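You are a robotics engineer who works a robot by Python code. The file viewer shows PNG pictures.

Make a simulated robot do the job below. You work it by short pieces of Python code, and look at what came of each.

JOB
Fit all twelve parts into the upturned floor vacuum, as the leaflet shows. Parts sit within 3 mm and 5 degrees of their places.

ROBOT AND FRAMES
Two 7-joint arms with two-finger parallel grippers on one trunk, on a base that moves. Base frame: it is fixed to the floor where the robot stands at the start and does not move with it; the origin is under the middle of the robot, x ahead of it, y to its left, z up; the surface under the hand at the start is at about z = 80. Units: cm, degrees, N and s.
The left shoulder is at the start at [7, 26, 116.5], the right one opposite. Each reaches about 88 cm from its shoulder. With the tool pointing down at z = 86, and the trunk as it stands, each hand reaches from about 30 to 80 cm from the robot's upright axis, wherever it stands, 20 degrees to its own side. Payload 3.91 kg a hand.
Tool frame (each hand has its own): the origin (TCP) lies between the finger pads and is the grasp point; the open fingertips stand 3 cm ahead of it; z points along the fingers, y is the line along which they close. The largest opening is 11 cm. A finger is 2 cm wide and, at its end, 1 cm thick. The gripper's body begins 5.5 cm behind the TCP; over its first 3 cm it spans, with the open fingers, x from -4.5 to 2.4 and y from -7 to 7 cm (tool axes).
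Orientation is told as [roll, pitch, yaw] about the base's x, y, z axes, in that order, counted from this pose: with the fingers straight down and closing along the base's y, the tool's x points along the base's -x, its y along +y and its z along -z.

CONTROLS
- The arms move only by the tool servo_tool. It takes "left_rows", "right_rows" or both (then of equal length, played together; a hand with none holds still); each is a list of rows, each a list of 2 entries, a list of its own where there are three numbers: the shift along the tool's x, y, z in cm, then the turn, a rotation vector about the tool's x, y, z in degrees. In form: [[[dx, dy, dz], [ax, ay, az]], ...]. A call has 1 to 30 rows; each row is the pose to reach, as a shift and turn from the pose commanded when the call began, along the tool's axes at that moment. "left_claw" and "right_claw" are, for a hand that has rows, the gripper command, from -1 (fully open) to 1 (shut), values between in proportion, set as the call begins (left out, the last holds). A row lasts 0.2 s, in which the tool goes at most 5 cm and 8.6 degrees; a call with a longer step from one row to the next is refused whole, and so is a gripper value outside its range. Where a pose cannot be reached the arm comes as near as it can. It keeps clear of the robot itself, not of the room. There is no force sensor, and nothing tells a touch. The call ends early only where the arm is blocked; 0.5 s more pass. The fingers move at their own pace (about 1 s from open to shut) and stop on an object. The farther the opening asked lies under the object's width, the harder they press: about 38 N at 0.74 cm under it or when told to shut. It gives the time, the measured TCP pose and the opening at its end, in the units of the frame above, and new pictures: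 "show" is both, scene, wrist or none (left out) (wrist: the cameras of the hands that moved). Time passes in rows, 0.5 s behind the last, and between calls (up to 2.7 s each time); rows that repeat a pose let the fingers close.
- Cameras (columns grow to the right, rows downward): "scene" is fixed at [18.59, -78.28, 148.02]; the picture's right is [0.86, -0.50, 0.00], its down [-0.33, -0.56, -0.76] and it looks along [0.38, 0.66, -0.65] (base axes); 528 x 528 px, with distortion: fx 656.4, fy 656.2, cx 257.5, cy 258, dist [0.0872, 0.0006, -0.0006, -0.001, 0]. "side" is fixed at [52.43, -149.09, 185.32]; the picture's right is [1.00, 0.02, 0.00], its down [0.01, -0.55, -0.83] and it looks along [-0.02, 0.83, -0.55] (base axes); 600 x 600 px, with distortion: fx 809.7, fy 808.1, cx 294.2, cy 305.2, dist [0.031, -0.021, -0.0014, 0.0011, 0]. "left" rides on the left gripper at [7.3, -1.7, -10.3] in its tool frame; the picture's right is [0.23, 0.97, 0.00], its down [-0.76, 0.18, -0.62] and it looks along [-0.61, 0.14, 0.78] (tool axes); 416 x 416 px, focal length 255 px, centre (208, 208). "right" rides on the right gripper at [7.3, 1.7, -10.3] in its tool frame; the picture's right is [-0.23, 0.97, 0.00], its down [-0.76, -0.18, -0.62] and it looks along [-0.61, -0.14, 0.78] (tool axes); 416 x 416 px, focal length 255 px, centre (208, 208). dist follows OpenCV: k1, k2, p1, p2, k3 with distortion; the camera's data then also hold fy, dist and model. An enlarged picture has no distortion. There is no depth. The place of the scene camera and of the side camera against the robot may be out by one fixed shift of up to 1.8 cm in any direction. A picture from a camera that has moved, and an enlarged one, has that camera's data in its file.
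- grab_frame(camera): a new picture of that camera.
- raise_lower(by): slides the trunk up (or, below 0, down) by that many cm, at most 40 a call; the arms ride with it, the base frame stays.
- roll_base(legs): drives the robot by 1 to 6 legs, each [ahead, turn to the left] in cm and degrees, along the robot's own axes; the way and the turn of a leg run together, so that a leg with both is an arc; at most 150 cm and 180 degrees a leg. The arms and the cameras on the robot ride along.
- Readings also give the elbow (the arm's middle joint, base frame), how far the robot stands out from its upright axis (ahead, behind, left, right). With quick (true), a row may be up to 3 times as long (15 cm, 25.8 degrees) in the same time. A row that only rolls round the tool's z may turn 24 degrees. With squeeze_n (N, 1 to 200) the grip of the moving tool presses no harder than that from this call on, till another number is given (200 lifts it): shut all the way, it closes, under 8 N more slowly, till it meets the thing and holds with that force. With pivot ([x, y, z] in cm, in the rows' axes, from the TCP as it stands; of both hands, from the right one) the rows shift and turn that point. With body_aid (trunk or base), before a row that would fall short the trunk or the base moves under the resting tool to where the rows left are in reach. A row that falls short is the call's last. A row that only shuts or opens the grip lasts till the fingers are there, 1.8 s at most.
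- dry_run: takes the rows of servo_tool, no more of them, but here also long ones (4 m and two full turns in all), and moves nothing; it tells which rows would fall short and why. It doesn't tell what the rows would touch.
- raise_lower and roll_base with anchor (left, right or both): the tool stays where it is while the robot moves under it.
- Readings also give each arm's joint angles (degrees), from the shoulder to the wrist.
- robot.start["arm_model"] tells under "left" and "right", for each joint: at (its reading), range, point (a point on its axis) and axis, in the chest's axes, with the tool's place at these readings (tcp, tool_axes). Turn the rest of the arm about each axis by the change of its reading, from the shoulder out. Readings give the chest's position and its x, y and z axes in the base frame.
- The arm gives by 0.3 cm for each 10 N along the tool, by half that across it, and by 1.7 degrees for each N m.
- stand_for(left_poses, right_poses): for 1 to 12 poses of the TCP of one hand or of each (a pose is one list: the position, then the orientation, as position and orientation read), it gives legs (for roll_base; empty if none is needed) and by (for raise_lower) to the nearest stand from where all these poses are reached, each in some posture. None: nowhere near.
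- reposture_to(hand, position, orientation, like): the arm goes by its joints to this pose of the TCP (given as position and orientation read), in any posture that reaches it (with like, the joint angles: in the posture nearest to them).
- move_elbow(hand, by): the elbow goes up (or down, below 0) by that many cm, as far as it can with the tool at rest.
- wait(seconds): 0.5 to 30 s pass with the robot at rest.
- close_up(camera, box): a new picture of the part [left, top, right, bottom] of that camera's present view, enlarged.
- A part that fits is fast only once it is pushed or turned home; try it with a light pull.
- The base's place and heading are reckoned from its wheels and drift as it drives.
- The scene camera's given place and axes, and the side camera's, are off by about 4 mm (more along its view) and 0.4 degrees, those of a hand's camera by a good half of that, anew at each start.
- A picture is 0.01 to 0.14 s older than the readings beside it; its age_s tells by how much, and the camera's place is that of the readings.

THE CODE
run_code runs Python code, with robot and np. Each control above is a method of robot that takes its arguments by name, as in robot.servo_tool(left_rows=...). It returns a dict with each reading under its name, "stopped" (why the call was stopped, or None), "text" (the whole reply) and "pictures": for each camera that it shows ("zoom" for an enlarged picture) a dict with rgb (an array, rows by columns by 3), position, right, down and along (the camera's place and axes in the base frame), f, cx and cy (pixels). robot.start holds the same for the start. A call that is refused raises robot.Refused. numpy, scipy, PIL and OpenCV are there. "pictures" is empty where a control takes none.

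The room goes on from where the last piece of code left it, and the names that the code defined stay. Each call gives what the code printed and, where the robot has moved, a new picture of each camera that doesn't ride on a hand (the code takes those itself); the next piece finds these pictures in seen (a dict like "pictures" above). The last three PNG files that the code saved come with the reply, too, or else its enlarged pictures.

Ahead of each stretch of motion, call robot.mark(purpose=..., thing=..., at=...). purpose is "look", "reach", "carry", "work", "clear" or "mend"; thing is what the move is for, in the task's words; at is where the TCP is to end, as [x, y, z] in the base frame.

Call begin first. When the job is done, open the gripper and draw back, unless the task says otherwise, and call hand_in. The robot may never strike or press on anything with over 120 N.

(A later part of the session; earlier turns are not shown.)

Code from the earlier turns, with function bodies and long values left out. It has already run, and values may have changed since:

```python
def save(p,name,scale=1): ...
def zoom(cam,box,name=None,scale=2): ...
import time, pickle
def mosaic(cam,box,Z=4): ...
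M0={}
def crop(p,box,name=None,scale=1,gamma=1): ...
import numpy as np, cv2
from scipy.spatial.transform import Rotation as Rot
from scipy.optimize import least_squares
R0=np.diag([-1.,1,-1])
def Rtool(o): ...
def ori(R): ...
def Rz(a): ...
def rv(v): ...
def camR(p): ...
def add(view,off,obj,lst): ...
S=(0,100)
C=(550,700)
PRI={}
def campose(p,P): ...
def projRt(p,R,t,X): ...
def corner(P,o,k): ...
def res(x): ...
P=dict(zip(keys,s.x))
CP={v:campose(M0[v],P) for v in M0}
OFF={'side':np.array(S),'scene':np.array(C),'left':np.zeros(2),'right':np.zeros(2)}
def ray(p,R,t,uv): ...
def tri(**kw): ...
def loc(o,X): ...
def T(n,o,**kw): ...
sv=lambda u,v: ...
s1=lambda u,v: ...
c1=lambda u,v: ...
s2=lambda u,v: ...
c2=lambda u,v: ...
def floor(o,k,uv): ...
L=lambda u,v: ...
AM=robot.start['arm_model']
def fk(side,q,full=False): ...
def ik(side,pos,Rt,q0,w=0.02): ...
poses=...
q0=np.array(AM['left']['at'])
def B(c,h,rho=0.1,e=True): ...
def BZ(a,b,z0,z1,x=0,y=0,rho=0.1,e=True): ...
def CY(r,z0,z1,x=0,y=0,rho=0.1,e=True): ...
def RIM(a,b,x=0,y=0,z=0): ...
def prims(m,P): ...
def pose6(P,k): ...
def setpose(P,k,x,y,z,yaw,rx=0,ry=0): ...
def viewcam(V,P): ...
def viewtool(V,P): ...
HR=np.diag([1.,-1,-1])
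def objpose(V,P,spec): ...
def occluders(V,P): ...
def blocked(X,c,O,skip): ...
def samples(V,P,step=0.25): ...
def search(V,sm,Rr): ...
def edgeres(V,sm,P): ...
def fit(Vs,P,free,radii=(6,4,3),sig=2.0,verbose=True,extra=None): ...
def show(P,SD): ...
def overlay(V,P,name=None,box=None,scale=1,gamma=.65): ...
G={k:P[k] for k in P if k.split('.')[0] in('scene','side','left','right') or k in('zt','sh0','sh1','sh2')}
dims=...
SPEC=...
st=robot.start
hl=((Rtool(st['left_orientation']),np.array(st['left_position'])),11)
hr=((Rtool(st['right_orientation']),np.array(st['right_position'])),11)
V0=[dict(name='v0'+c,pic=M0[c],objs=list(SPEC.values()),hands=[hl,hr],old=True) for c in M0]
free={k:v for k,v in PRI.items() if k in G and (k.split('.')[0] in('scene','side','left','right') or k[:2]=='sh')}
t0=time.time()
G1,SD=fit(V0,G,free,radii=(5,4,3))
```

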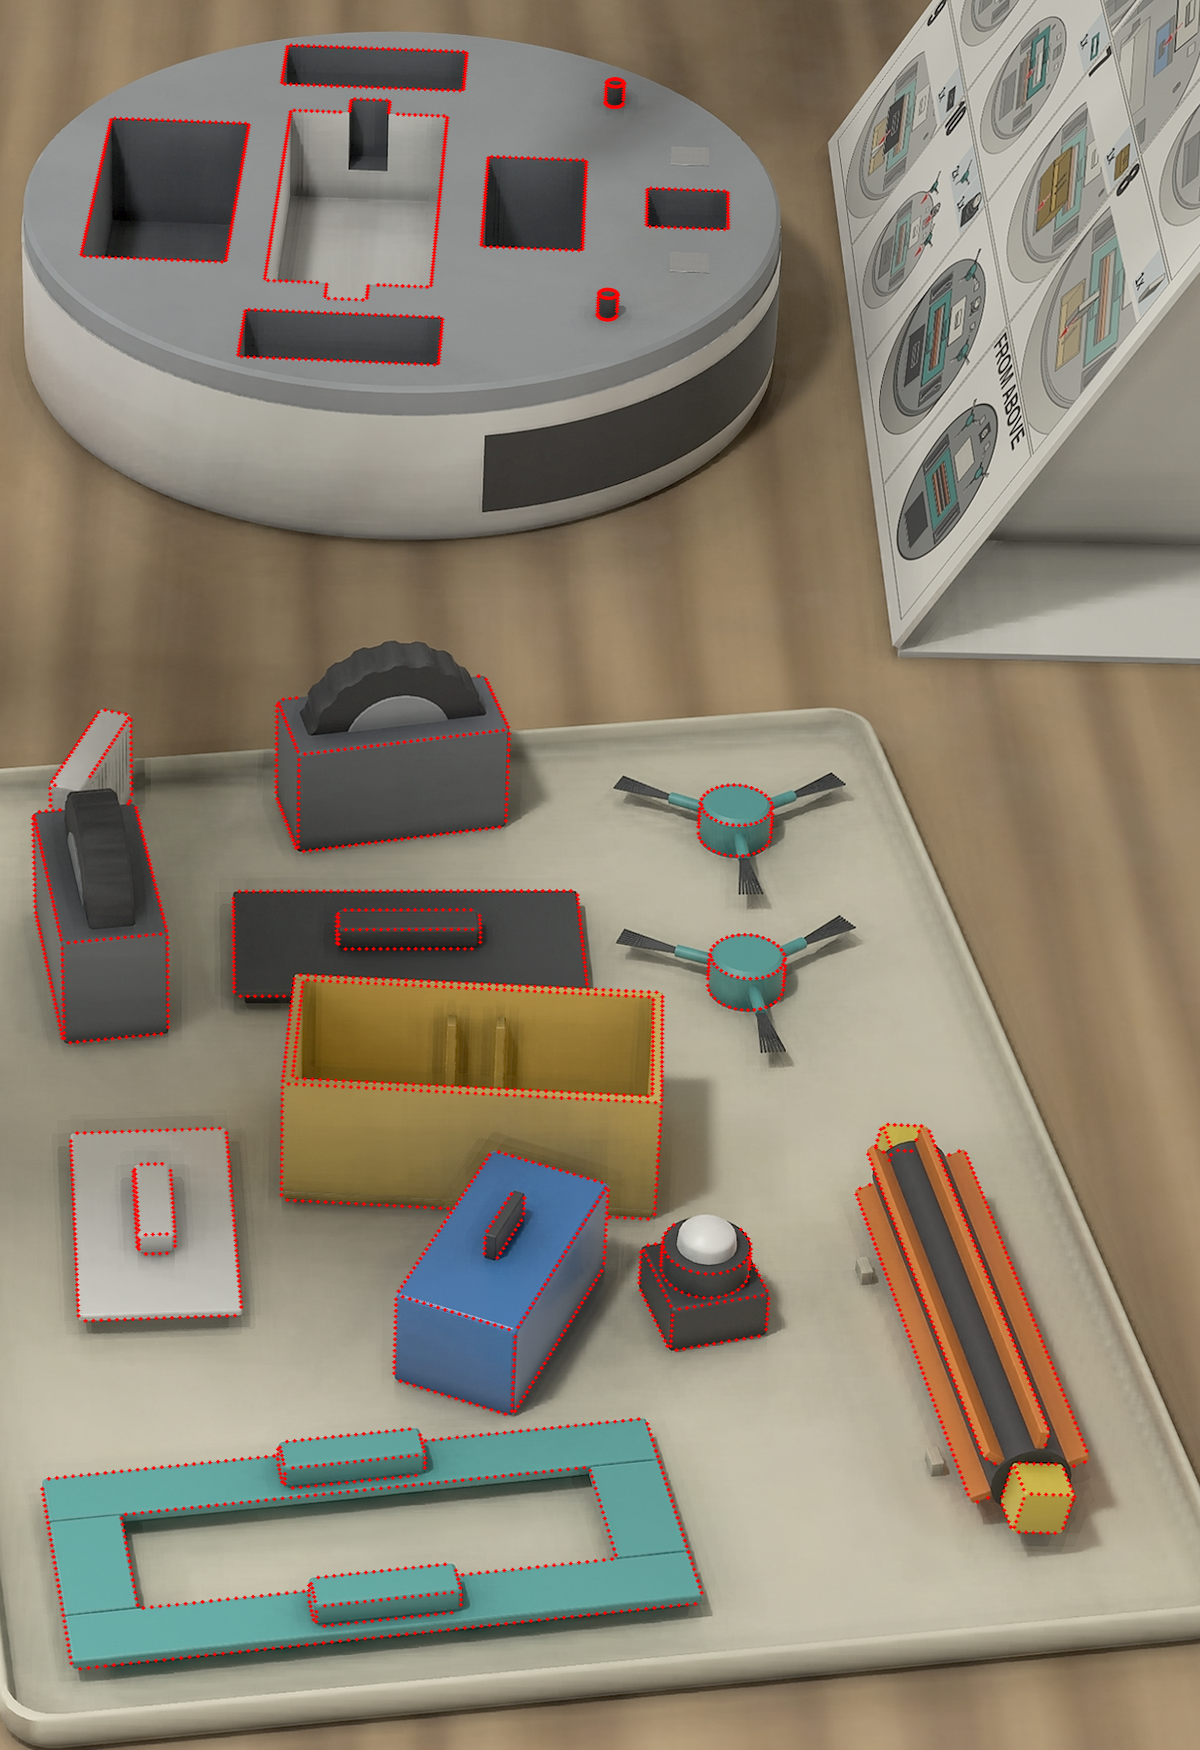

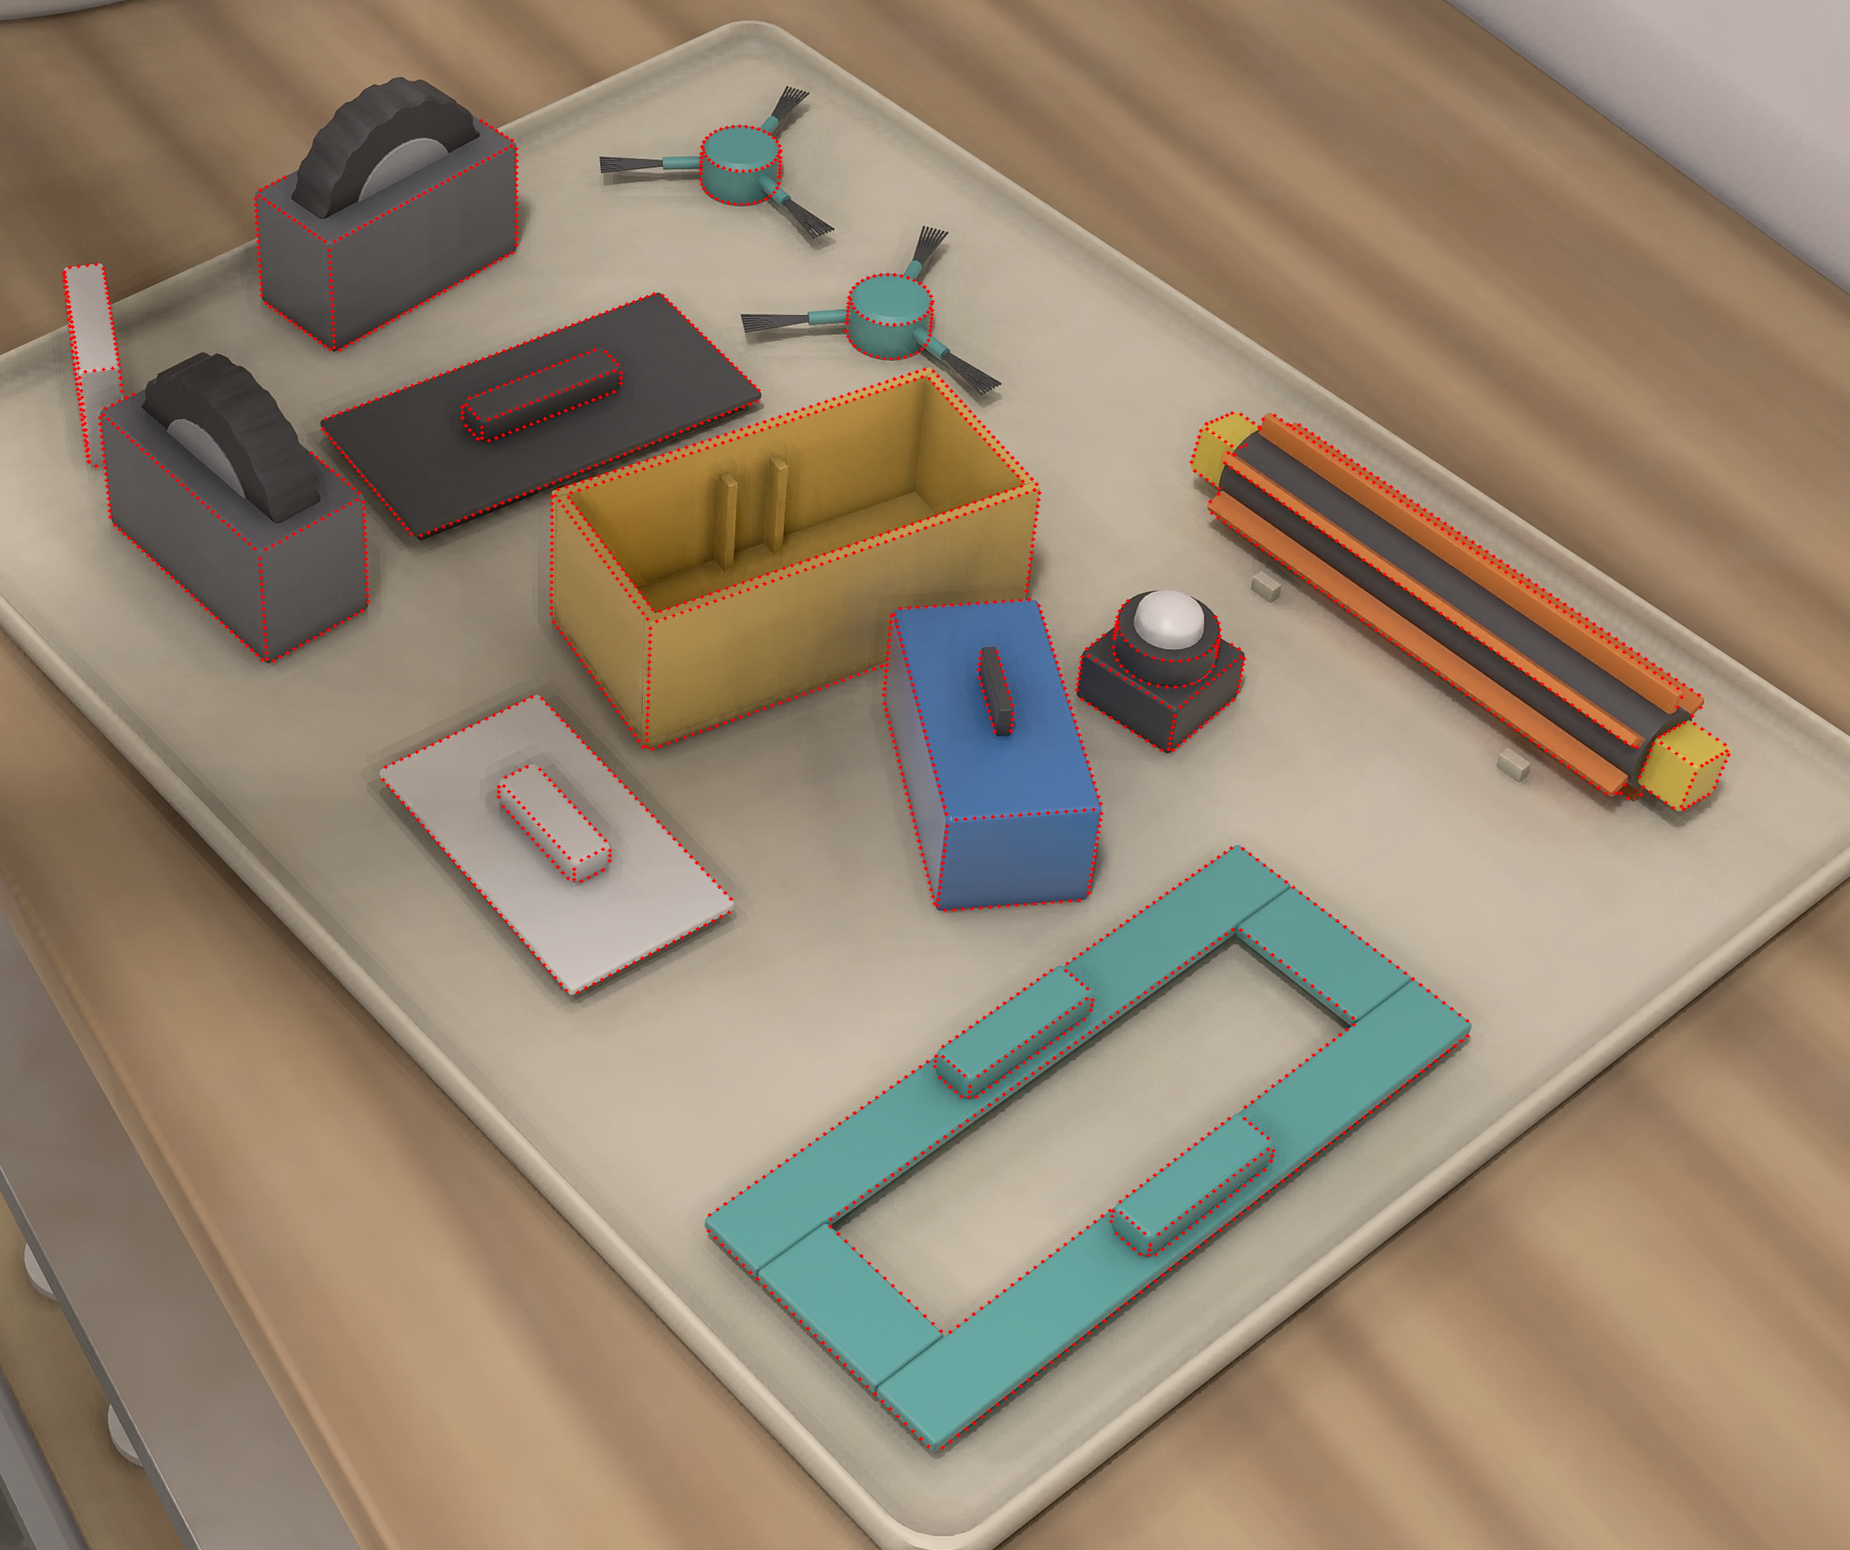

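```python
G=G1
def torows(cur,poses):
    R,t=cur
    return [[[round(float(v),4) for v in R.T@(p-t)],[round(float(v),4) for v in np.degrees(Rot.from_matrix(R.T@Q).as_rotvec())]] for Q,p in poses]
cur0=hl[0]
def Ry(a): return rv([0,a,0])
def tp(x,y,z,psi,lean=0): return (Rz(psi+90)@Ry(lean)@Rz(-90)@R0 if lean else Rtool([0,0,psi]),np.array([x,y,z],float))
def emu(h,seq,dz=0,b=(0,0)):
    ps=[(Rz(h).T@R,Rz(h).T@(t-[b[0],b[1],dz])) for R,t in seq]
    r=robot.dry_run(left_rows=torows(cur0,ps));return r['text']
for h in(-45,-55):
    print(h,emu(h,[tp(59.4,-30.7,95,-114),tp(59.4,-30.7,87.2,-114),tp(59.4,-30.7,96,-114),tp(62.9,32.5,96,-94),tp(62.9,32.5,89,-94),tp(62.9,32.5,96,-94),tp(48,-27,92,-86),tp(48,-27,84.5,-86)]))
    print(h,emu(h,[tp(60,-20,97,-82),tp(74.5,-32.3,90,-82,9),tp(74.2,-32.3,84.5,-82,9),tp(72,-30,93,-82),tp(55.5,33,96,-94),tp(55.5,33,87,-94)]))
    print(h,emu(h,[tp(55,-20,97,-90),tp(45.5,-4,92,-109),tp(45.5,-4,86,-109),tp(45.5,-4,97,-109),tp(47.4,33.5,97,-184),tp(47.4,33.5,88,-184)]))
```

```text
-45 left hand would fall short: row 4, 5, 6, 7 (row 4: joint 3, 5 at its end (1 is at the shoulder); short by 21.8 cm and 7.0 degrees; another posture of the arm reaches the last pose; with body_aid the robot looks for a place from which the rows are in reach)
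-45 left hand would fall short: row 2, 3, 4, 5, 6 (row 2: joint 3 at its end (1 is at the shoulder); short by 6.2 cm and 3.0 degrees; another posture of the arm reaches the last pose; with body_aid the robot looks for a place from which the rows are in reach)
-45 left hand would fall short: row 4, 5, 6 (row 4: joint 3, 4 at its end (1 is at the shoulder); short by 2.3 cm and 1.0 degrees; another posture of the arm reaches the last pose; with body_aid the robot looks for a place from which the rows are in reach)
-55 left hand would fall short: row 4, 5, 6, 7 (row 4: joint 3, 5 at its end (1 is at the shoulder); short by 32.7 cm and 10.0 degrees; another posture of the arm reaches the last pose; with body_aid the robot looks for a place from which the rows are in reach)
-55 left hand would fall short: row 2, 3, 5, 6 (row 2: joint 3 at its end (1 is at the shoulder); short by 2.4 cm and 1.0 degrees; another posture of the arm reaches the last pose; with body_aid the robot looks for a place from which the rows are in reach)
-55 left hand would fall short: row 2, 3, 4, 5, 6 (row 2: joint 3, 4 at its end (1 is at the shoulder); short by 4.9 cm and 5.0 degrees; another posture of the arm reaches the last pose; with body_aid the robot looks for a place from which the rows are in reach)
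at 0 s; pictures: scene, side
```

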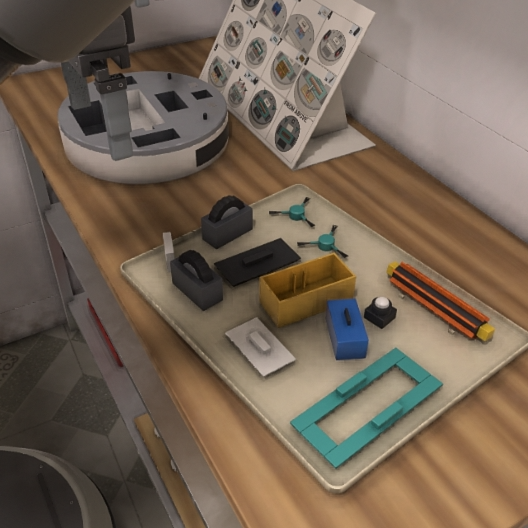

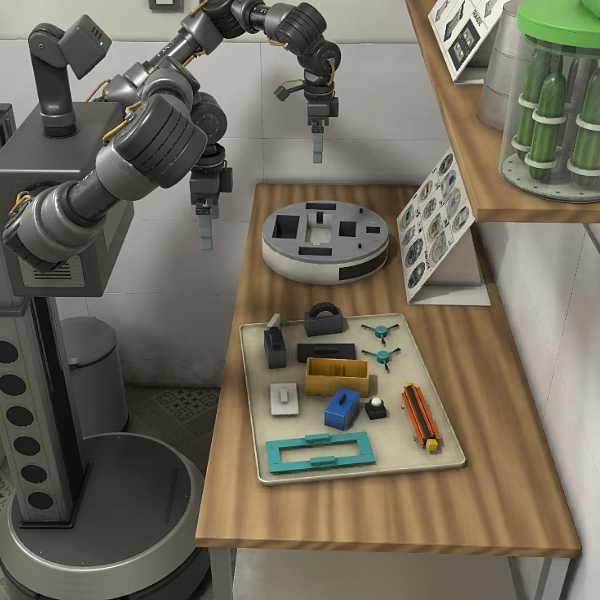

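```python
import re
def short(t):
    m=re.search(r'fall short: (row [\d, ]+)\((.*?short by [^;)]*)',t)
    return (m.group(1)+m.group(2).replace('(1 is at the shoulder)','')) if m else t[:60]
SEQ={'bat':[tp(59.4,-30.7,95,-114),tp(59.4,-30.7,87.2,-114),tp(59.4,-30.7,96,-114),tp(62.9,32.5,96,-94),tp(62.9,32.5,89,-94),tp(62.9,32.5,96,-94),tp(48,-27,92,-86),tp(48,-27,84.5,-86)],
'rol':[tp(60,-20,97,-82),tp(74.2,-32.3,90,-82),tp(74,-32.3,84.5,-82),tp(72,-30,93,-82),tp(55.5,33,96,-94),tp(55.5,33,87,-94)],
'fil':[tp(55,-20,97,-90),tp(45.5,-4,92,-109),tp(45.5,-4,86,-109),tp(45.5,-4,97,-109),tp(47.4,33.5,97,-184),tp(47.4,33.5,88,-184)],
'peg':[tp(68.8,-4,90,-90),tp(68.8,-4,84,-90),tp(68,0,95,-90),tp(66.7,41.5,95,-90),tp(66.7,41.5,90.5,-90),tp(66,35,97,-90),tp(55,-41.4,92,-171),tp(55,-41.4,84.6,-171)]}
o,d=ray(M0['side'],*campose(M0['side'],G),(180,200));print('table edge',o+d*(80.3-o[2])/d[2])
o,d=ray(M0['side'],*campose(M0['side'],G),(20,1120));print('table edge',o+d*(80.3-o[2])/d[2])
for h,b in[(-10,(6,-25)),(-20,(5,-22)),(-30,(4,-18))]:
    for dz in(0,8):
        print('h',h,'b',b,'dz',dz,'shoulder',(Rz(h)@[7,26,0])[:2].round(1)+b)
        for k,sq in SEQ.items(): print('   ',k,short(emu(h,sq,dz,b)))
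```

```text
table edge [37.89999491 60.54168893 80.3       ]
table edge [ 36.20536356 -11.84050336  80.3       ]
h -10 b (6, -25) dz 0 shoulder [17.4 -0.6]
    bat every row is in reach
    rol row 2, 3, 5 row 2: joint 3 at its end ; short by 0.5 cm and 0.0 degrees
    fil row 5, 6 row 5: joint 3, 5 at its end ; short by 17.9 cm and 35.0 degrees
    peg row 4, 5 row 4: joint 3 at its end ; short by 2.9 cm and 0.0 degrees
h -10 b (6, -25) dz 8 shoulder [17.4 -0.6]
    bat every row is in reach
    rol row 2, 3 row 2: joint 3 at its end ; short by 1.1 cm and 0.0 degrees
    fil row 5, 6 row 5: joint 3, 5 at its end ; short by 12.6 cm and 25.0 degrees
    peg row 4, 5 row 4: joint 3 at its end ; short by 1.3 cm and 0.0 degrees
h -20 b (5, -22) dz 0 shoulder [20.5  0. ]
    bat row 4, 5, 6, 7 row 4: joint 3, 5 at its end ; short by 13.0 cm and 4.0 degrees
    rol row 5, 6 row 5: joint 3, 5 at its end ; short by 16.2 cm and 3.0 degrees
    fil row 2, 3, 4, 5, 6 row 2: joint 4 at its end ; short by 4.3 cm and 4.0 degrees
    peg row 6, 7 row 6: joint 3, 5 at its end ; short by 2.2 cm and 0.0 degrees
h -20 b (5, -22) dz 8 shoulder [20.5  0. ]
    bat every row is in reach
    rol row 5, 6 row 5: joint 3, 5 at its end ; short by 9.1 cm and 2.0 degrees
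    fil row 4, 5, 6 row 4: joint 3, 4 at its end ; short by 4.8 cm and 0.0 degrees
    peg every row is in reach
h -30 b (4, -18) dz 0 shoulder [23.1  1. ]
    bat row 4, 5, 6, 7 row 4: joint 3, 5 at its end ; short by 23.8 cm and 7.0 degrees
    rol row 5, 6 row 5: joint 3, 5 at its end ; short by 24.5 cm and 4.0 degrees
    fil row 2, 3, 4, 5, 6 row 2: joint 3, 4 at its end ; short by 7.2 cm and 7.0 degrees
    peg row 4, 5, 6, 7 row 4: joint 3, 5 at its end ; short by 27.6 cm and 0.0 degrees
h -30 b (4, -18) dz 8 shoulder [23.1  1. ]
    bat row 4, 5, 6, 7 row 4: joint 3, 5 at its end ; short by 17.1 cm and 6.0 degrees
    rol row 5, 6 row 5: joint 5 at its end ; short by 19.2 cm and 3.0 degrees
    fil row 2, 4, 5 row 2: joint 3, 4 at its end ; short by 3.5 cm and 3.0 degrees
    peg row 4, 7, 8 row 4: joint 3, 5 at its end ; short by 15.7 cm and 0.0 degrees
at 0 s; pictures: scene, side
```

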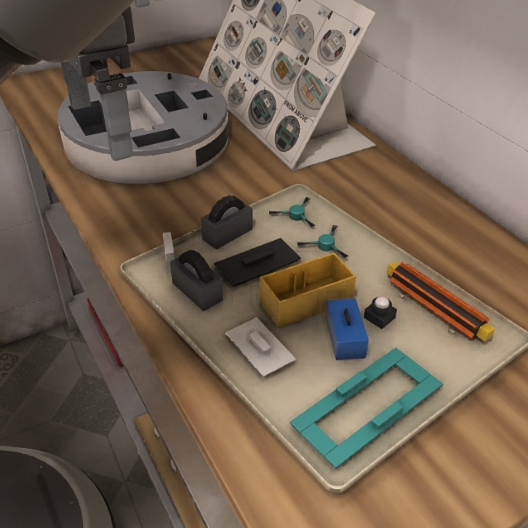

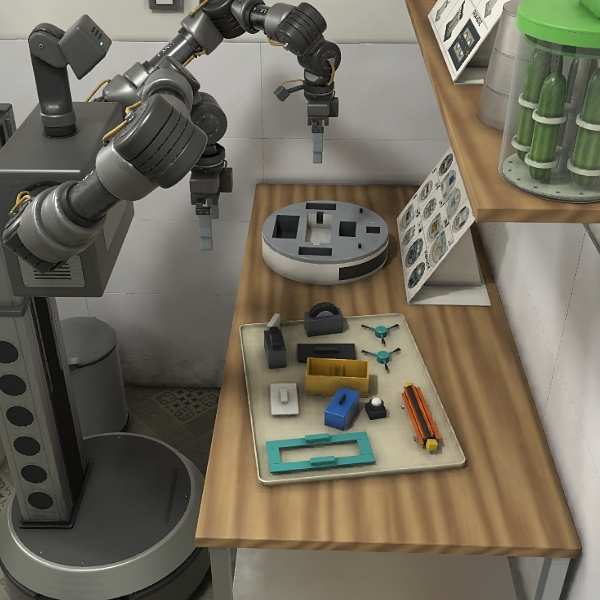

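```python
def short(t):
    m=re.search(r'fall short: row ([\d, ]+)\(row \d+: (.*?)short by ([\d.]+) cm',t)
    return (m.group(1).replace(' ','')+' '+re.sub(r'[^\d,]','',m.group(2).replace('(1 is at the shoulder)',''))+' :'+m.group(3)) if m else ('ok' if 'every row' in t else t[:60])
t0=time.time()
for h,b in[(-10,(6,-25)),(-15,(6,-23)),(-20,(5,-22)),(-30,(2,-17)),(-40,(0,-12)),(-55,(0,0))]:
    for dz in(12,16,20):
        print('h',h,'b',b,'dz',dz,'sh',(Rz(h)@[7,26,0])[:2].round(1)+b,' | '.join(k+' '+short(emu(h,sq,dz,b)) for k,sq in SEQ.items()))
print(time.time()-t0)
```

```text
h -10 b (6, -25) dz 12 sh [17.4 -0.6] bat ok | rol 2,3,4 3 :2.0 | fil ok | peg 4,5 3 :0.8
h -10 b (6, -25) dz 16 sh [17.4 -0.6] bat ok | rol 2,3,4 3 :3.1 | fil ok | peg 4,5 3 :1.0
h -10 b (6, -25) dz 20 sh [17.4 -0.6] bat ok | rol 2,3,4 3 :4.5 | fil ok | peg 4,5,8 3 :1.7
h -15 b (6, -23) dz 12 sh [19.5  0.3] bat ok | rol 2,3 3 :0.8 | fil ok | peg ok
h -15 b (6, -23) dz 16 sh [19.5  0.3] bat ok | rol 2,3,4 3 :1.8 | fil ok | peg ok
h -15 b (6, -23) dz 20 sh [19.5  0.3] bat ok | rol 2,3,4 3 :3.1 | fil ok | peg ok
h -20 b (5, -22) dz 12 sh [20.5  0. ] bat ok | rol 3 3 :2.8 | fil 4,5 3,4 :0.7 | peg ok
h -20 b (5, -22) dz 16 sh [20.5  0. ] bat ok | rol 2,3 3 :0.8 | fil ok | peg ok
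h -20 b (5, -22) dz 20 sh [20.5  0. ] bat ok | rol 2,3,4 3 :2.1 | fil ok | peg ok
h -30 b (2, -17) dz 12 sh [21.1  2. ] bat ok | rol 3 3 :5.5 | fil 4,5 3,4 :1.2 | peg ok
h -30 b (2, -17) dz 16 sh [21.1  2. ] bat ok | rol 2,3 3 :1.2 | fil ok | peg ok
h -30 b (2, -17) dz 20 sh [21.1  2. ] bat ok | rol 2,3,4 3 :2.4 | fil ok | peg ok
h -40 b (0, -12) dz 12 sh [22.1  3.4] bat ok | rol 3 3 :4.6 | fil 4,5 3,4 :2.2 | peg ok
h -40 b (0, -12) dz 16 sh [22.1  3.4] bat ok | rol 2,3 3 :1.0 | fil ok | peg ok
h -40 b (0, -12) dz 20 sh [22.1  3.4] bat ok | rol 2,3,4 3 :2.1 | fil ok | peg ok
h -55 b (0, 0) dz 12 sh [25.3  9.2] bat ok | rol 2,3 3 :0.9 | fil 4,5,6 3,4 :3.2 | peg ok
h -55 b (0, 0) dz 16 sh [25.3  9.2] bat ok | rol 2,3 3 :1.7 | fil 5,6 3,4 :36.5 | peg ok
h -55 b (0, 0) dz 20 sh [25.3  9.2] bat ok | rol 2,3,4 3 :2.8 | fil ok | peg ok
21.246121406555176
at 0 s; pictures: scene, side
```

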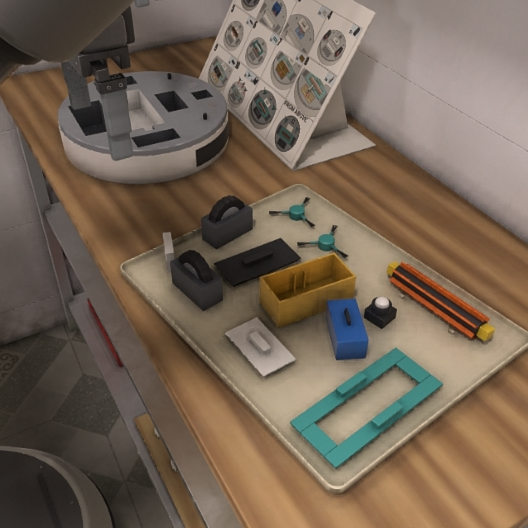

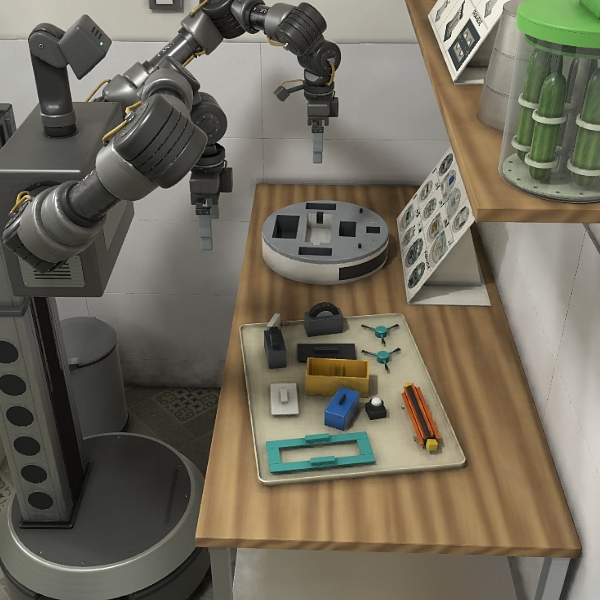

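```python
def rect(pic,Rc,tc,O,ex,ey,ext,res=60):
    """resample a picture on a plane O+u*ex+v*ey"""
    u=np.arange(ext[0],ext[1],1/res);v=np.arange(ext[2],ext[3],1/res);U,Vv=np.meshgrid(u,v)
    X=O+U.reshape(-1,1)*ex+Vv.reshape(-1,1)*ey;q=projRt(pic,Rc,tc,X).astype(np.float32).reshape(len(v),len(u),2)
    im=cv2.remap(pic['rgb'],q[...,0],q[...,1],cv2.INTER_CUBIC);return (255*(im/255.)**.7).astype(np.uint8)
def grid(im,ext,res,st=1):
    im=im.copy()
    for a in np.arange(np.ceil(ext[0]),ext[1],st):
        x=int(round((a-ext[0])*res));im[::4,min(x,im.shape[1]-1)]=(255,0,0);cv2.putText(im,f'{a:g}',(x+2,14),0,.5,(255,255,0),1)
    for a in np.arange(np.ceil(ext[2]),ext[3],st):
        y=int(round((a-ext[2])*res));im[min(y,im.shape[0]-1),::4]=(255,0,0);cv2.putText(im,f'{a:g}',(2,y+14),0,.5,(255,255,0),1)
    return im
R,t=hl[0];ext=(-9,9,-5,4.5)
save(grid(rect(M0['left'],*campose(M0['left'],G),t+R[:,0]*1.0,R[:,1],R[:,2],ext,90),ext,90),'a.png')
ext=(-3,3,-5,4.5)
ims=[grid(rect(M0['left'],*campose(M0['left'],G),t+R[:,1]*s*5.5,R[:,0],R[:,2],ext,90),ext,90) for s in(1,-1)]
R,t=hr[0]
ims.append(grid(rect(M0['scene'],*campose(M0['scene'],G),t+R[:,1]*5.5,R[:,0],R[:,2],ext,90),ext,90))
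save(np.hstack(ims),'b.png')
```

```text
at 0 s; pictures: a.png, b.png
```

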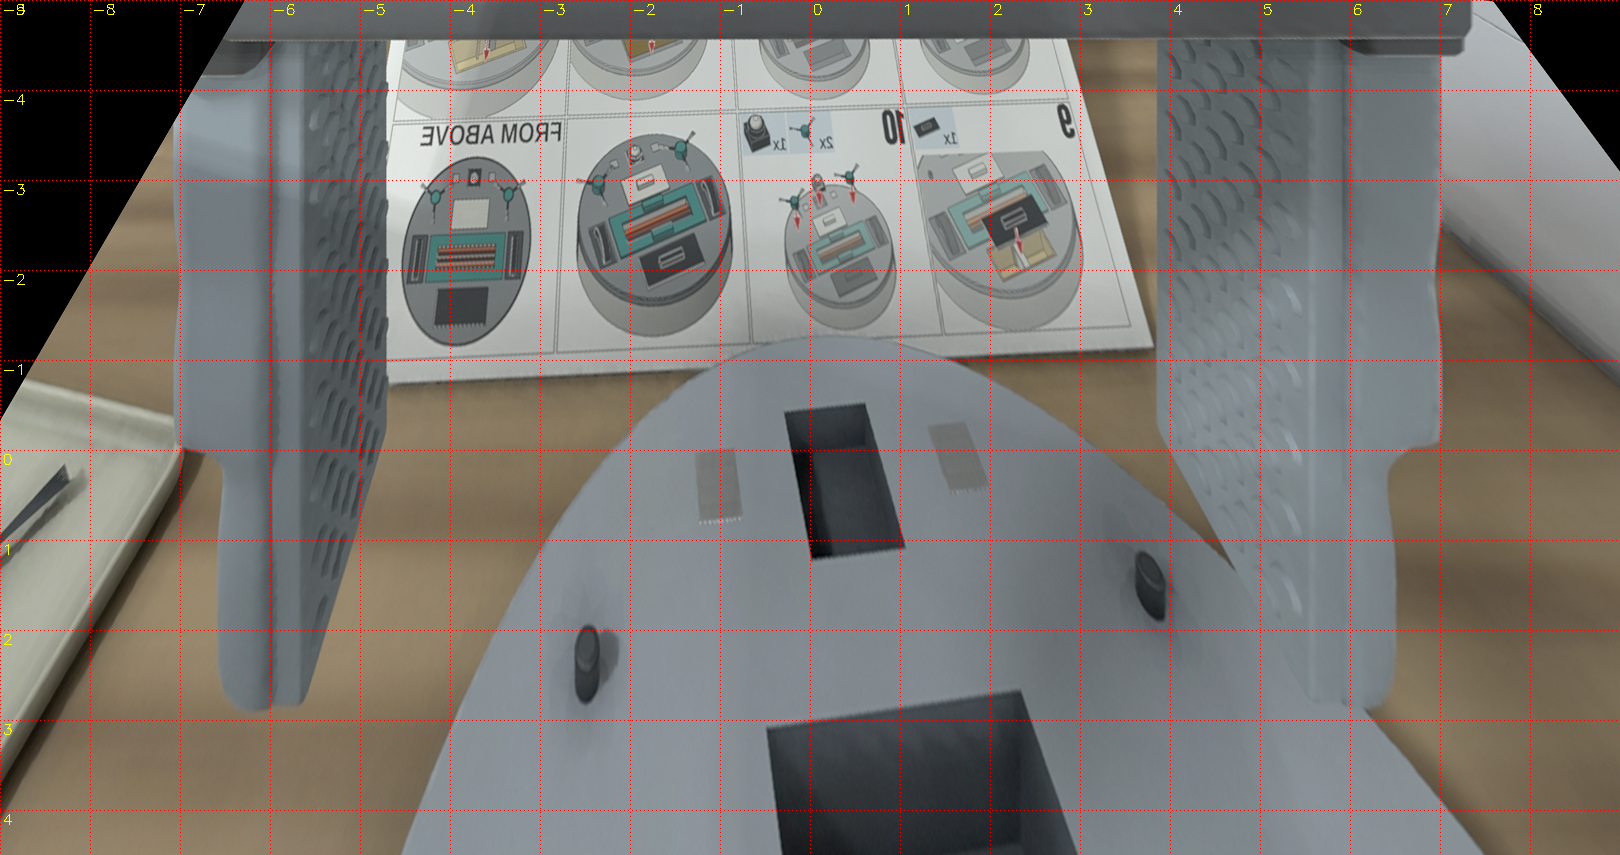

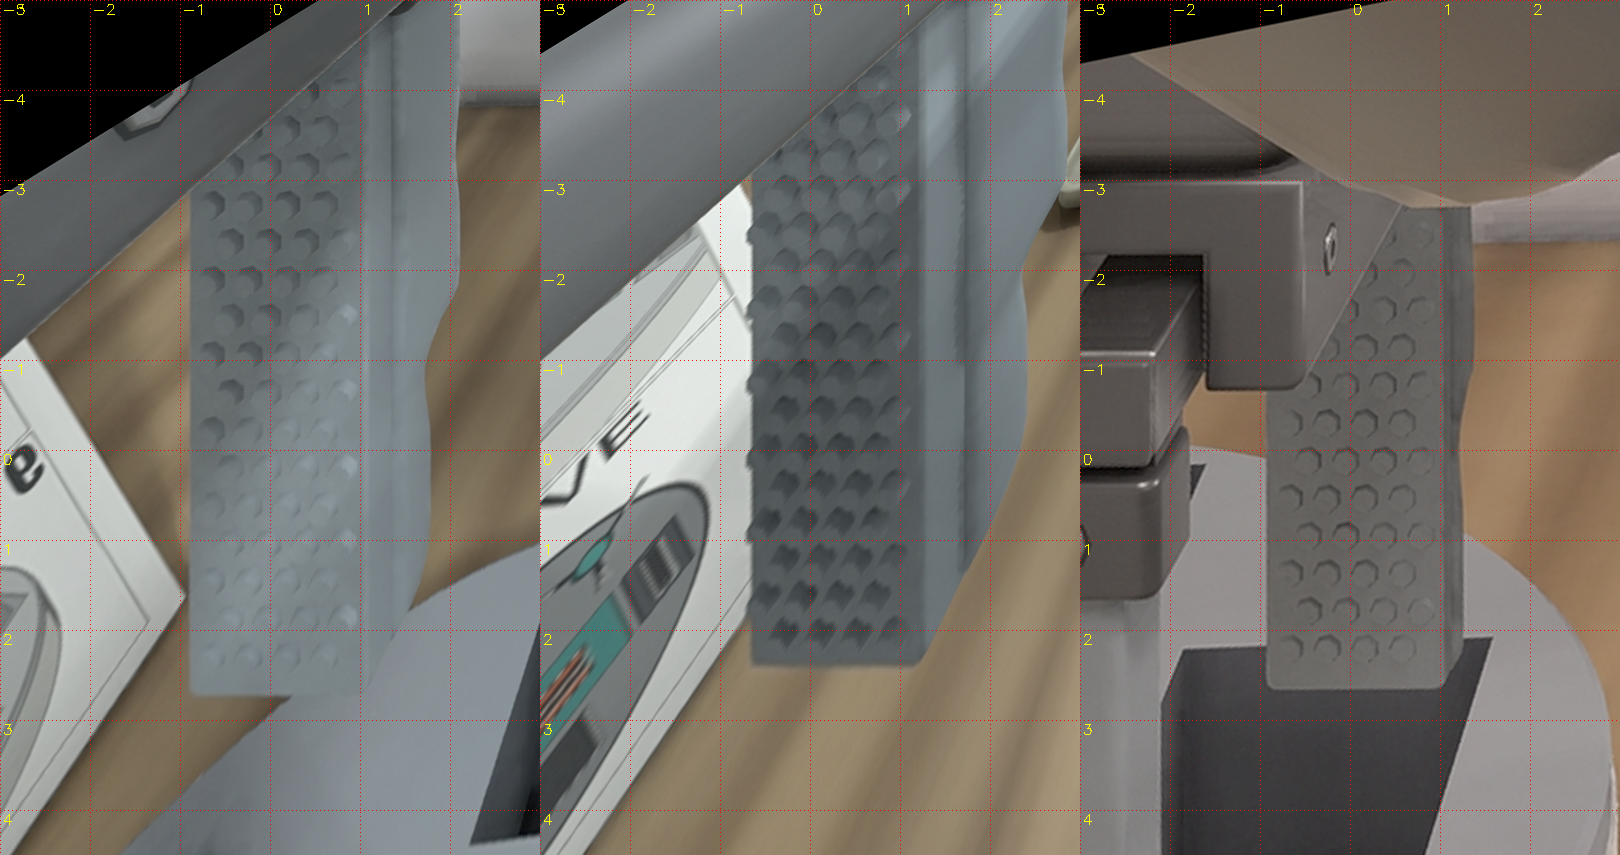

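```python
SEQ={'bat':[tp(59.4,-30.7,95,-114),tp(59.4,-30.7,87.2,-114),tp(59.4,-30.7,96,-114),tp(62.9,32.5,96,-94),tp(62.9,32.5,89,-94),tp(62.9,32.5,96,-94),tp(48,-27,92,-86),tp(48,-27,84.5,-86),tp(48,-27,95,-86),tp(62.9,32.5,95,-94),tp(46,-12.3,96,-80),tp(46,-12.3,88.5,-80),tp(46,-12.3,99,-80),tp(56.3,44.7,99,-184),tp(56.3,44.7,91,-184)],
'rol':[tp(60,-20,97,-82),tp(75,-32.2,90,-82,9),tp(74.3,-32.3,84.4,-82,9),tp(72,-30,93,-82),tp(55.5,33,96,-94),tp(55.5,33,87,-94),tp(55.5,33,96,-94),tp(55,-41.4,92,-171),tp(55,-41.4,84.6,-171),tp(55,-41.4,94,-171),tp(55.5,33,96,-94)],
'fil':[tp(55,-20,97,-90),tp(58.7,-22,87,-184),tp(58.7,-22,97,-184),tp(47.4,33.5,97,-94),tp(47.4,33.5,90,-94),tp(47.4,33.5,96,-94),tp(45.5,-4,94,-109),tp(45.5,-4,86,-109),tp(45.5,-4,96,-109),tp(47.4,33.5,96,-184),tp(47.4,33.5,88,-184),tp(47.4,33.5,95,-184),tp(57,-11,92,-179)],
'peg':[tp(68.8,-4,90,-90),tp(68.8,-4,84,-90),tp(68,0,95,-90),tp(66.7,41.5,95,-90),tp(66.7,41.5,90.5,-90),tp(66,35,97,-90),tp(66,-30,92,-75),tp(66,-30,85,-75),tp(66,-30,94,-75),tp(69.3,32,94,-94),tp(69.3,32,90,-94)]}
for h,sh in[(-25,(23,-2)),(-25,(23,-5)),(-35,(25,-1)),(-35,(25,-4)),(-45,(26,-1)),(-45,(26,-4)),(-60,(27,-2)),(-78,(26.9,-1.4))]:
    b=np.array(sh)-(Rz(h)@[7,26,0])[:2]
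    for dz in(15,18,21):
        print('h',h,'b',b.round(1),'dz',dz,'sh',sh,' | '.join(k+' '+short(emu(h,sq,dz,b)) for k,sq in SEQ.items()))
```

```text
Traceback (most recent call last):
  File "code17", line 9, in <module>
    print('h',h,'b',b.round(1),'dz',dz,'sh',sh,' | '.join(k+' '+short(emu(h,sq,dz,b)) for k,sq in SEQ.items()))
                                               ~~~~~~~~~~^^^^^^^^^^^^^^^^^^^^^^^^^^^^^^^^^^^^^^^^^^^^^^^^^^^^^
  File "code17", line 9, in <genexpr>
    print('h',h,'b',b.round(1),'dz',dz,'sh',sh,' | '.join(k+' '+short(emu(h,sq,dz,b)) for k,sq in SEQ.items()))
                                                                      ~~~^^^^^^^^^^^
  File "code13", line 11, in emu
    r=robot.dry_run(left_rows=torows(cur0,ps));return r['text']
Refused: row 15 goes too far
at 0 s; pictures: scene, side
```

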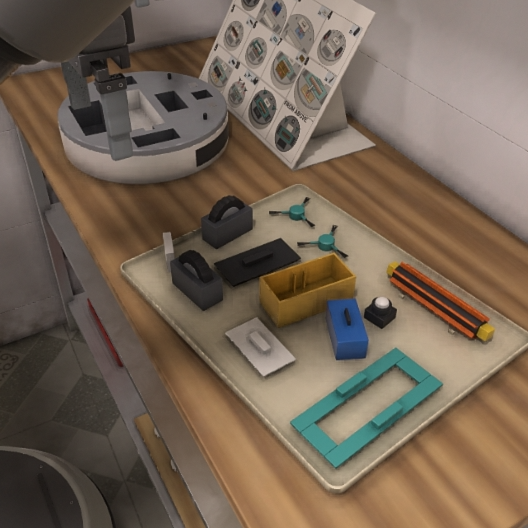

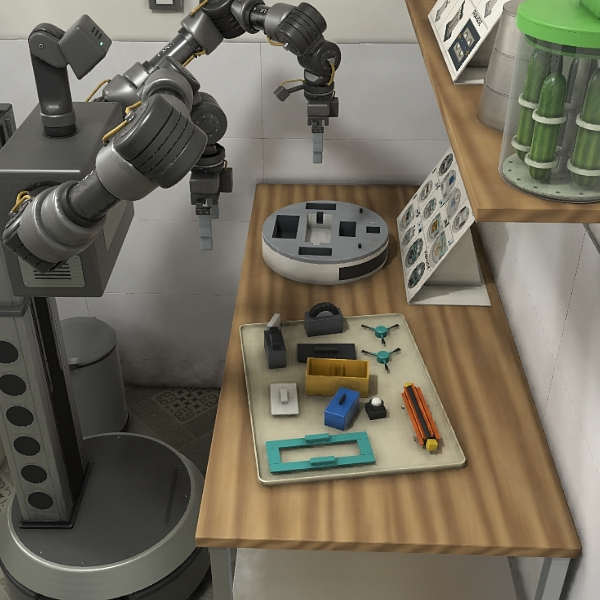

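```python
SEQ['whe']=SEQ['bat'][10:]+[tp(56.3,44.7,97,-184),tp(56.4,-2.5,96,-167),tp(56.4,-2.5,88.5,-167),tp(56.4,-2.5,99,-167),tp(54.7,21,99,-184),tp(54.7,21,91,-184)];SEQ['bat']=SEQ['bat'][:10]
for h,sh in[(-25,(23,-2)),(-25,(23,-5)),(-35,(25,-1)),(-35,(25,-4)),(-45,(26,-1)),(-45,(26,-4)),(-60,(27,-2)),(-78,(26.9,-1.4))]:
    b=np.array(sh)-(Rz(h)@[7,26,0])[:2]
    for dz in(15,18,21):
        print('h',h,'b',b.round(1),'dz',dz,'sh',sh,' | '.join(k+' '+short(emu(h,sq,dz,b)) for k,sq in SEQ.items()))
```

```text
h -25 b [  5.7 -22.6] dz 15 sh (23, -2) bat ok | rol 2,3 3 :0.5 | fil 9,10 3,4 :0.8 | peg ok | whe 4 3,4 :56.7
h -25 b [  5.7 -22.6] dz 18 sh (23, -2) bat ok | rol 2,3 3 :1.2 | fil ok | peg ok | whe ok
h -25 b [  5.7 -22.6] dz 21 sh (23, -2) bat ok | rol 2,3 3 :2.1 | fil ok | peg ok | whe ok
h -25 b [  5.7 -25.6] dz 15 sh (23, -5) bat ok | rol ok | fil 9 3,4 :1.0 | peg ok | whe 3,4 3,4 :1.6
h -25 b [  5.7 -25.6] dz 18 sh (23, -5) bat ok | rol 3 3 :4.7 | fil ok | peg ok | whe ok
h -25 b [  5.7 -25.6] dz 21 sh (23, -5) bat ok | rol 2,3 3 :0.9 | fil ok | peg 5  :1.1 | whe ok
h -35 b [  4.4 -18.3] dz 15 sh (25, -1) bat ok | rol ok | fil 7,9,10 4 :10.6 | peg ok | whe 3,4 3,4 :2.0
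h -35 b [  4.4 -18.3] dz 18 sh (25, -1) bat ok | rol 3 3 :3.8 | fil ok | peg ok | whe 4 3,4 :55.7
h -35 b [  4.4 -18.3] dz 21 sh (25, -1) bat ok | rol 2,3 3 :0.8 | fil ok | peg ok | whe ok
h -35 b [  4.4 -21.3] dz 15 sh (25, -4) bat ok | rol ok | fil 7,8,9,10,13 4 :7.9 | peg ok | whe 1,3,4 3,4 :4.6
h -35 b [  4.4 -21.3] dz 18 sh (25, -4) bat ok | rol ok | fil ok | peg ok | whe 3,4 3,4 :1.0
h -35 b [  4.4 -21.3] dz 21 sh (25, -4) bat ok | rol 3 3 :2.9 | fil ok | peg ok | whe ok
h -45 b [  2.7 -14.4] dz 15 sh (26, -1) bat ok | rol ok | fil 7,8,9,10 4 :13.6 | peg ok | whe 3,4 3,4 :3.4
h -45 b [  2.7 -14.4] dz 18 sh (26, -1) bat ok | rol ok | fil 9,10 3,4 :1.0 | peg ok | whe 3,4 4 :0.7
h -45 b [  2.7 -14.4] dz 21 sh (26, -1) bat ok | rol 3 3 :3.8 | fil ok | peg ok | whe ok
h -45 b [  2.7 -17.4] dz 15 sh (26, -4) bat ok | rol ok | fil 7,8,9,10 4 :10.0 | peg ok | whe 1,3,4 3,4 :8.5
h -45 b [  2.7 -17.4] dz 18 sh (26, -4) bat ok | rol ok | fil 9,10 3,4 :1.2 | peg 5 3 :1.7 | whe 3,4 3,4 :2.2
h -45 b [  2.7 -17.4] dz 21 sh (26, -4) bat ok | rol ok | fil ok | peg ok | whe ok
h -60 b [ 1.  -8.9] dz 15 sh (27, -2) bat ok | rol ok | fil 7,8,9,10 4 :12.7 | peg ok | whe 1,3,4 3,4 :10.8
h -60 b [ 1.  -8.9] dz 18 sh (27, -2) bat ok | rol ok | fil 7,8,9,10 4 :5.7 | peg ok | whe 3,4 3,4 :2.4
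h -60 b [ 1.  -8.9] dz 21 sh (27, -2) bat ok | rol ok | fil ok | peg 5 3 :0.6 | whe 4 3,4 :55.7
h -78 b [0. 0.] dz 15 sh (26.9, -1.4) bat ok | rol ok | fil 4,5,6,7,9,10,11,12 2,3 :4.1 | peg 1,2,3,4,5,6,7 3,5 :24.5 | whe 1,2,3,4,5 3,4 :15.9
h -78 b [0. 0.] dz 18 sh (26.9, -1.4) bat ok | rol ok | fil 4,5,6,7,9,10 2,3 :4.8 | peg ok | whe 1,3,4,5,6 3,4 :14.9
h -78 b [0. 0.] dz 21 sh (26.9, -1.4) bat ok | rol 6 2,3 :1.2 | fil 4,5,6,7,8,9,10,11,12,13 2,3 :6.7 | peg ok | whe 4 3,4 :55.8
at 0 s; pictures: scene, side
```

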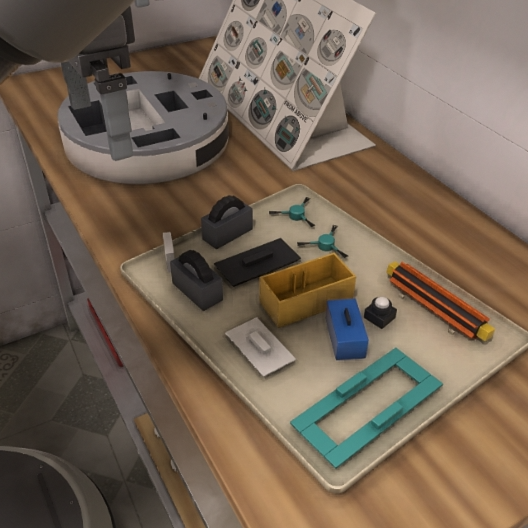

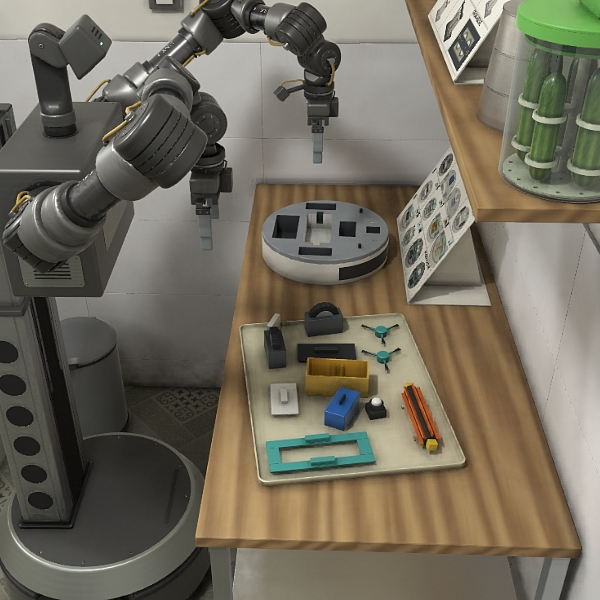

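```python
zoom('side',[380,0,600,240],'a.png',2)
zoom('scene',[300,0,528,228],'b.png',1)
sd_=st['pictures']['side']
def ray0(cam,uv):
    p=st['pictures'][cam];K=np.array([[p['f'],0,p['cx']],[0,p.get('fy',p['f']),p['cy']],[0,0,1]])
    n=cv2.undistortPoints(np.array([[uv]],float),K,np.array(p['dist'],float))[0,0];R,t=campose(M0[cam],G);d=R@[n[0],n[1],1];return t,d
for uv in[(580,548),(197,538),(520,360)]:
    o,d=ray0('side',uv);print(uv,(o+d*(80.3-o[2])/d[2]).round(1))
for z in(125,130,135,140,145):
    o,d=ray0('side',(477,207));o2,d2=ray0('side',(406,0));print(z,(o+d*(z-o[2])/d[2]).round(1),(o2+d2*(z-o2[2])/d2[2]).round(1))
o,d=ray0('scene',(376,11));o2,d2=ray0('scene',(293,170));print('leaflet foot',(o2+d2*(80.3-o2[2])/d2[2]).round(1),'top',(o+d*(5-o[1])/d[1]).round(1))
```

```text
(580, 548) [ 96.  -61.2  80.3]
(197, 538) [ 35.1 -60.1  80.3]
(520, 360) [ 97.3 -12.1  80.3]
125 [ 79.6 -30.5 125. ] [ 82.1 107.6 125. ]
130 [ 77.3 -40.5 130. ] [ 79.5  85.8 130. ]
135 [ 74.9 -50.5 135. ] [ 76.9  64.  135. ]
140 [ 72.6 -60.5 140. ] [ 74.4  42.2 140. ]
145 [ 70.2 -70.6 145. ] [ 71.8  20.5 145. ]
leaflet foot [76.4  9.  80.3] top [ 88.3   5.  108.4]
at 0 s; pictures: a.png, b.png
```

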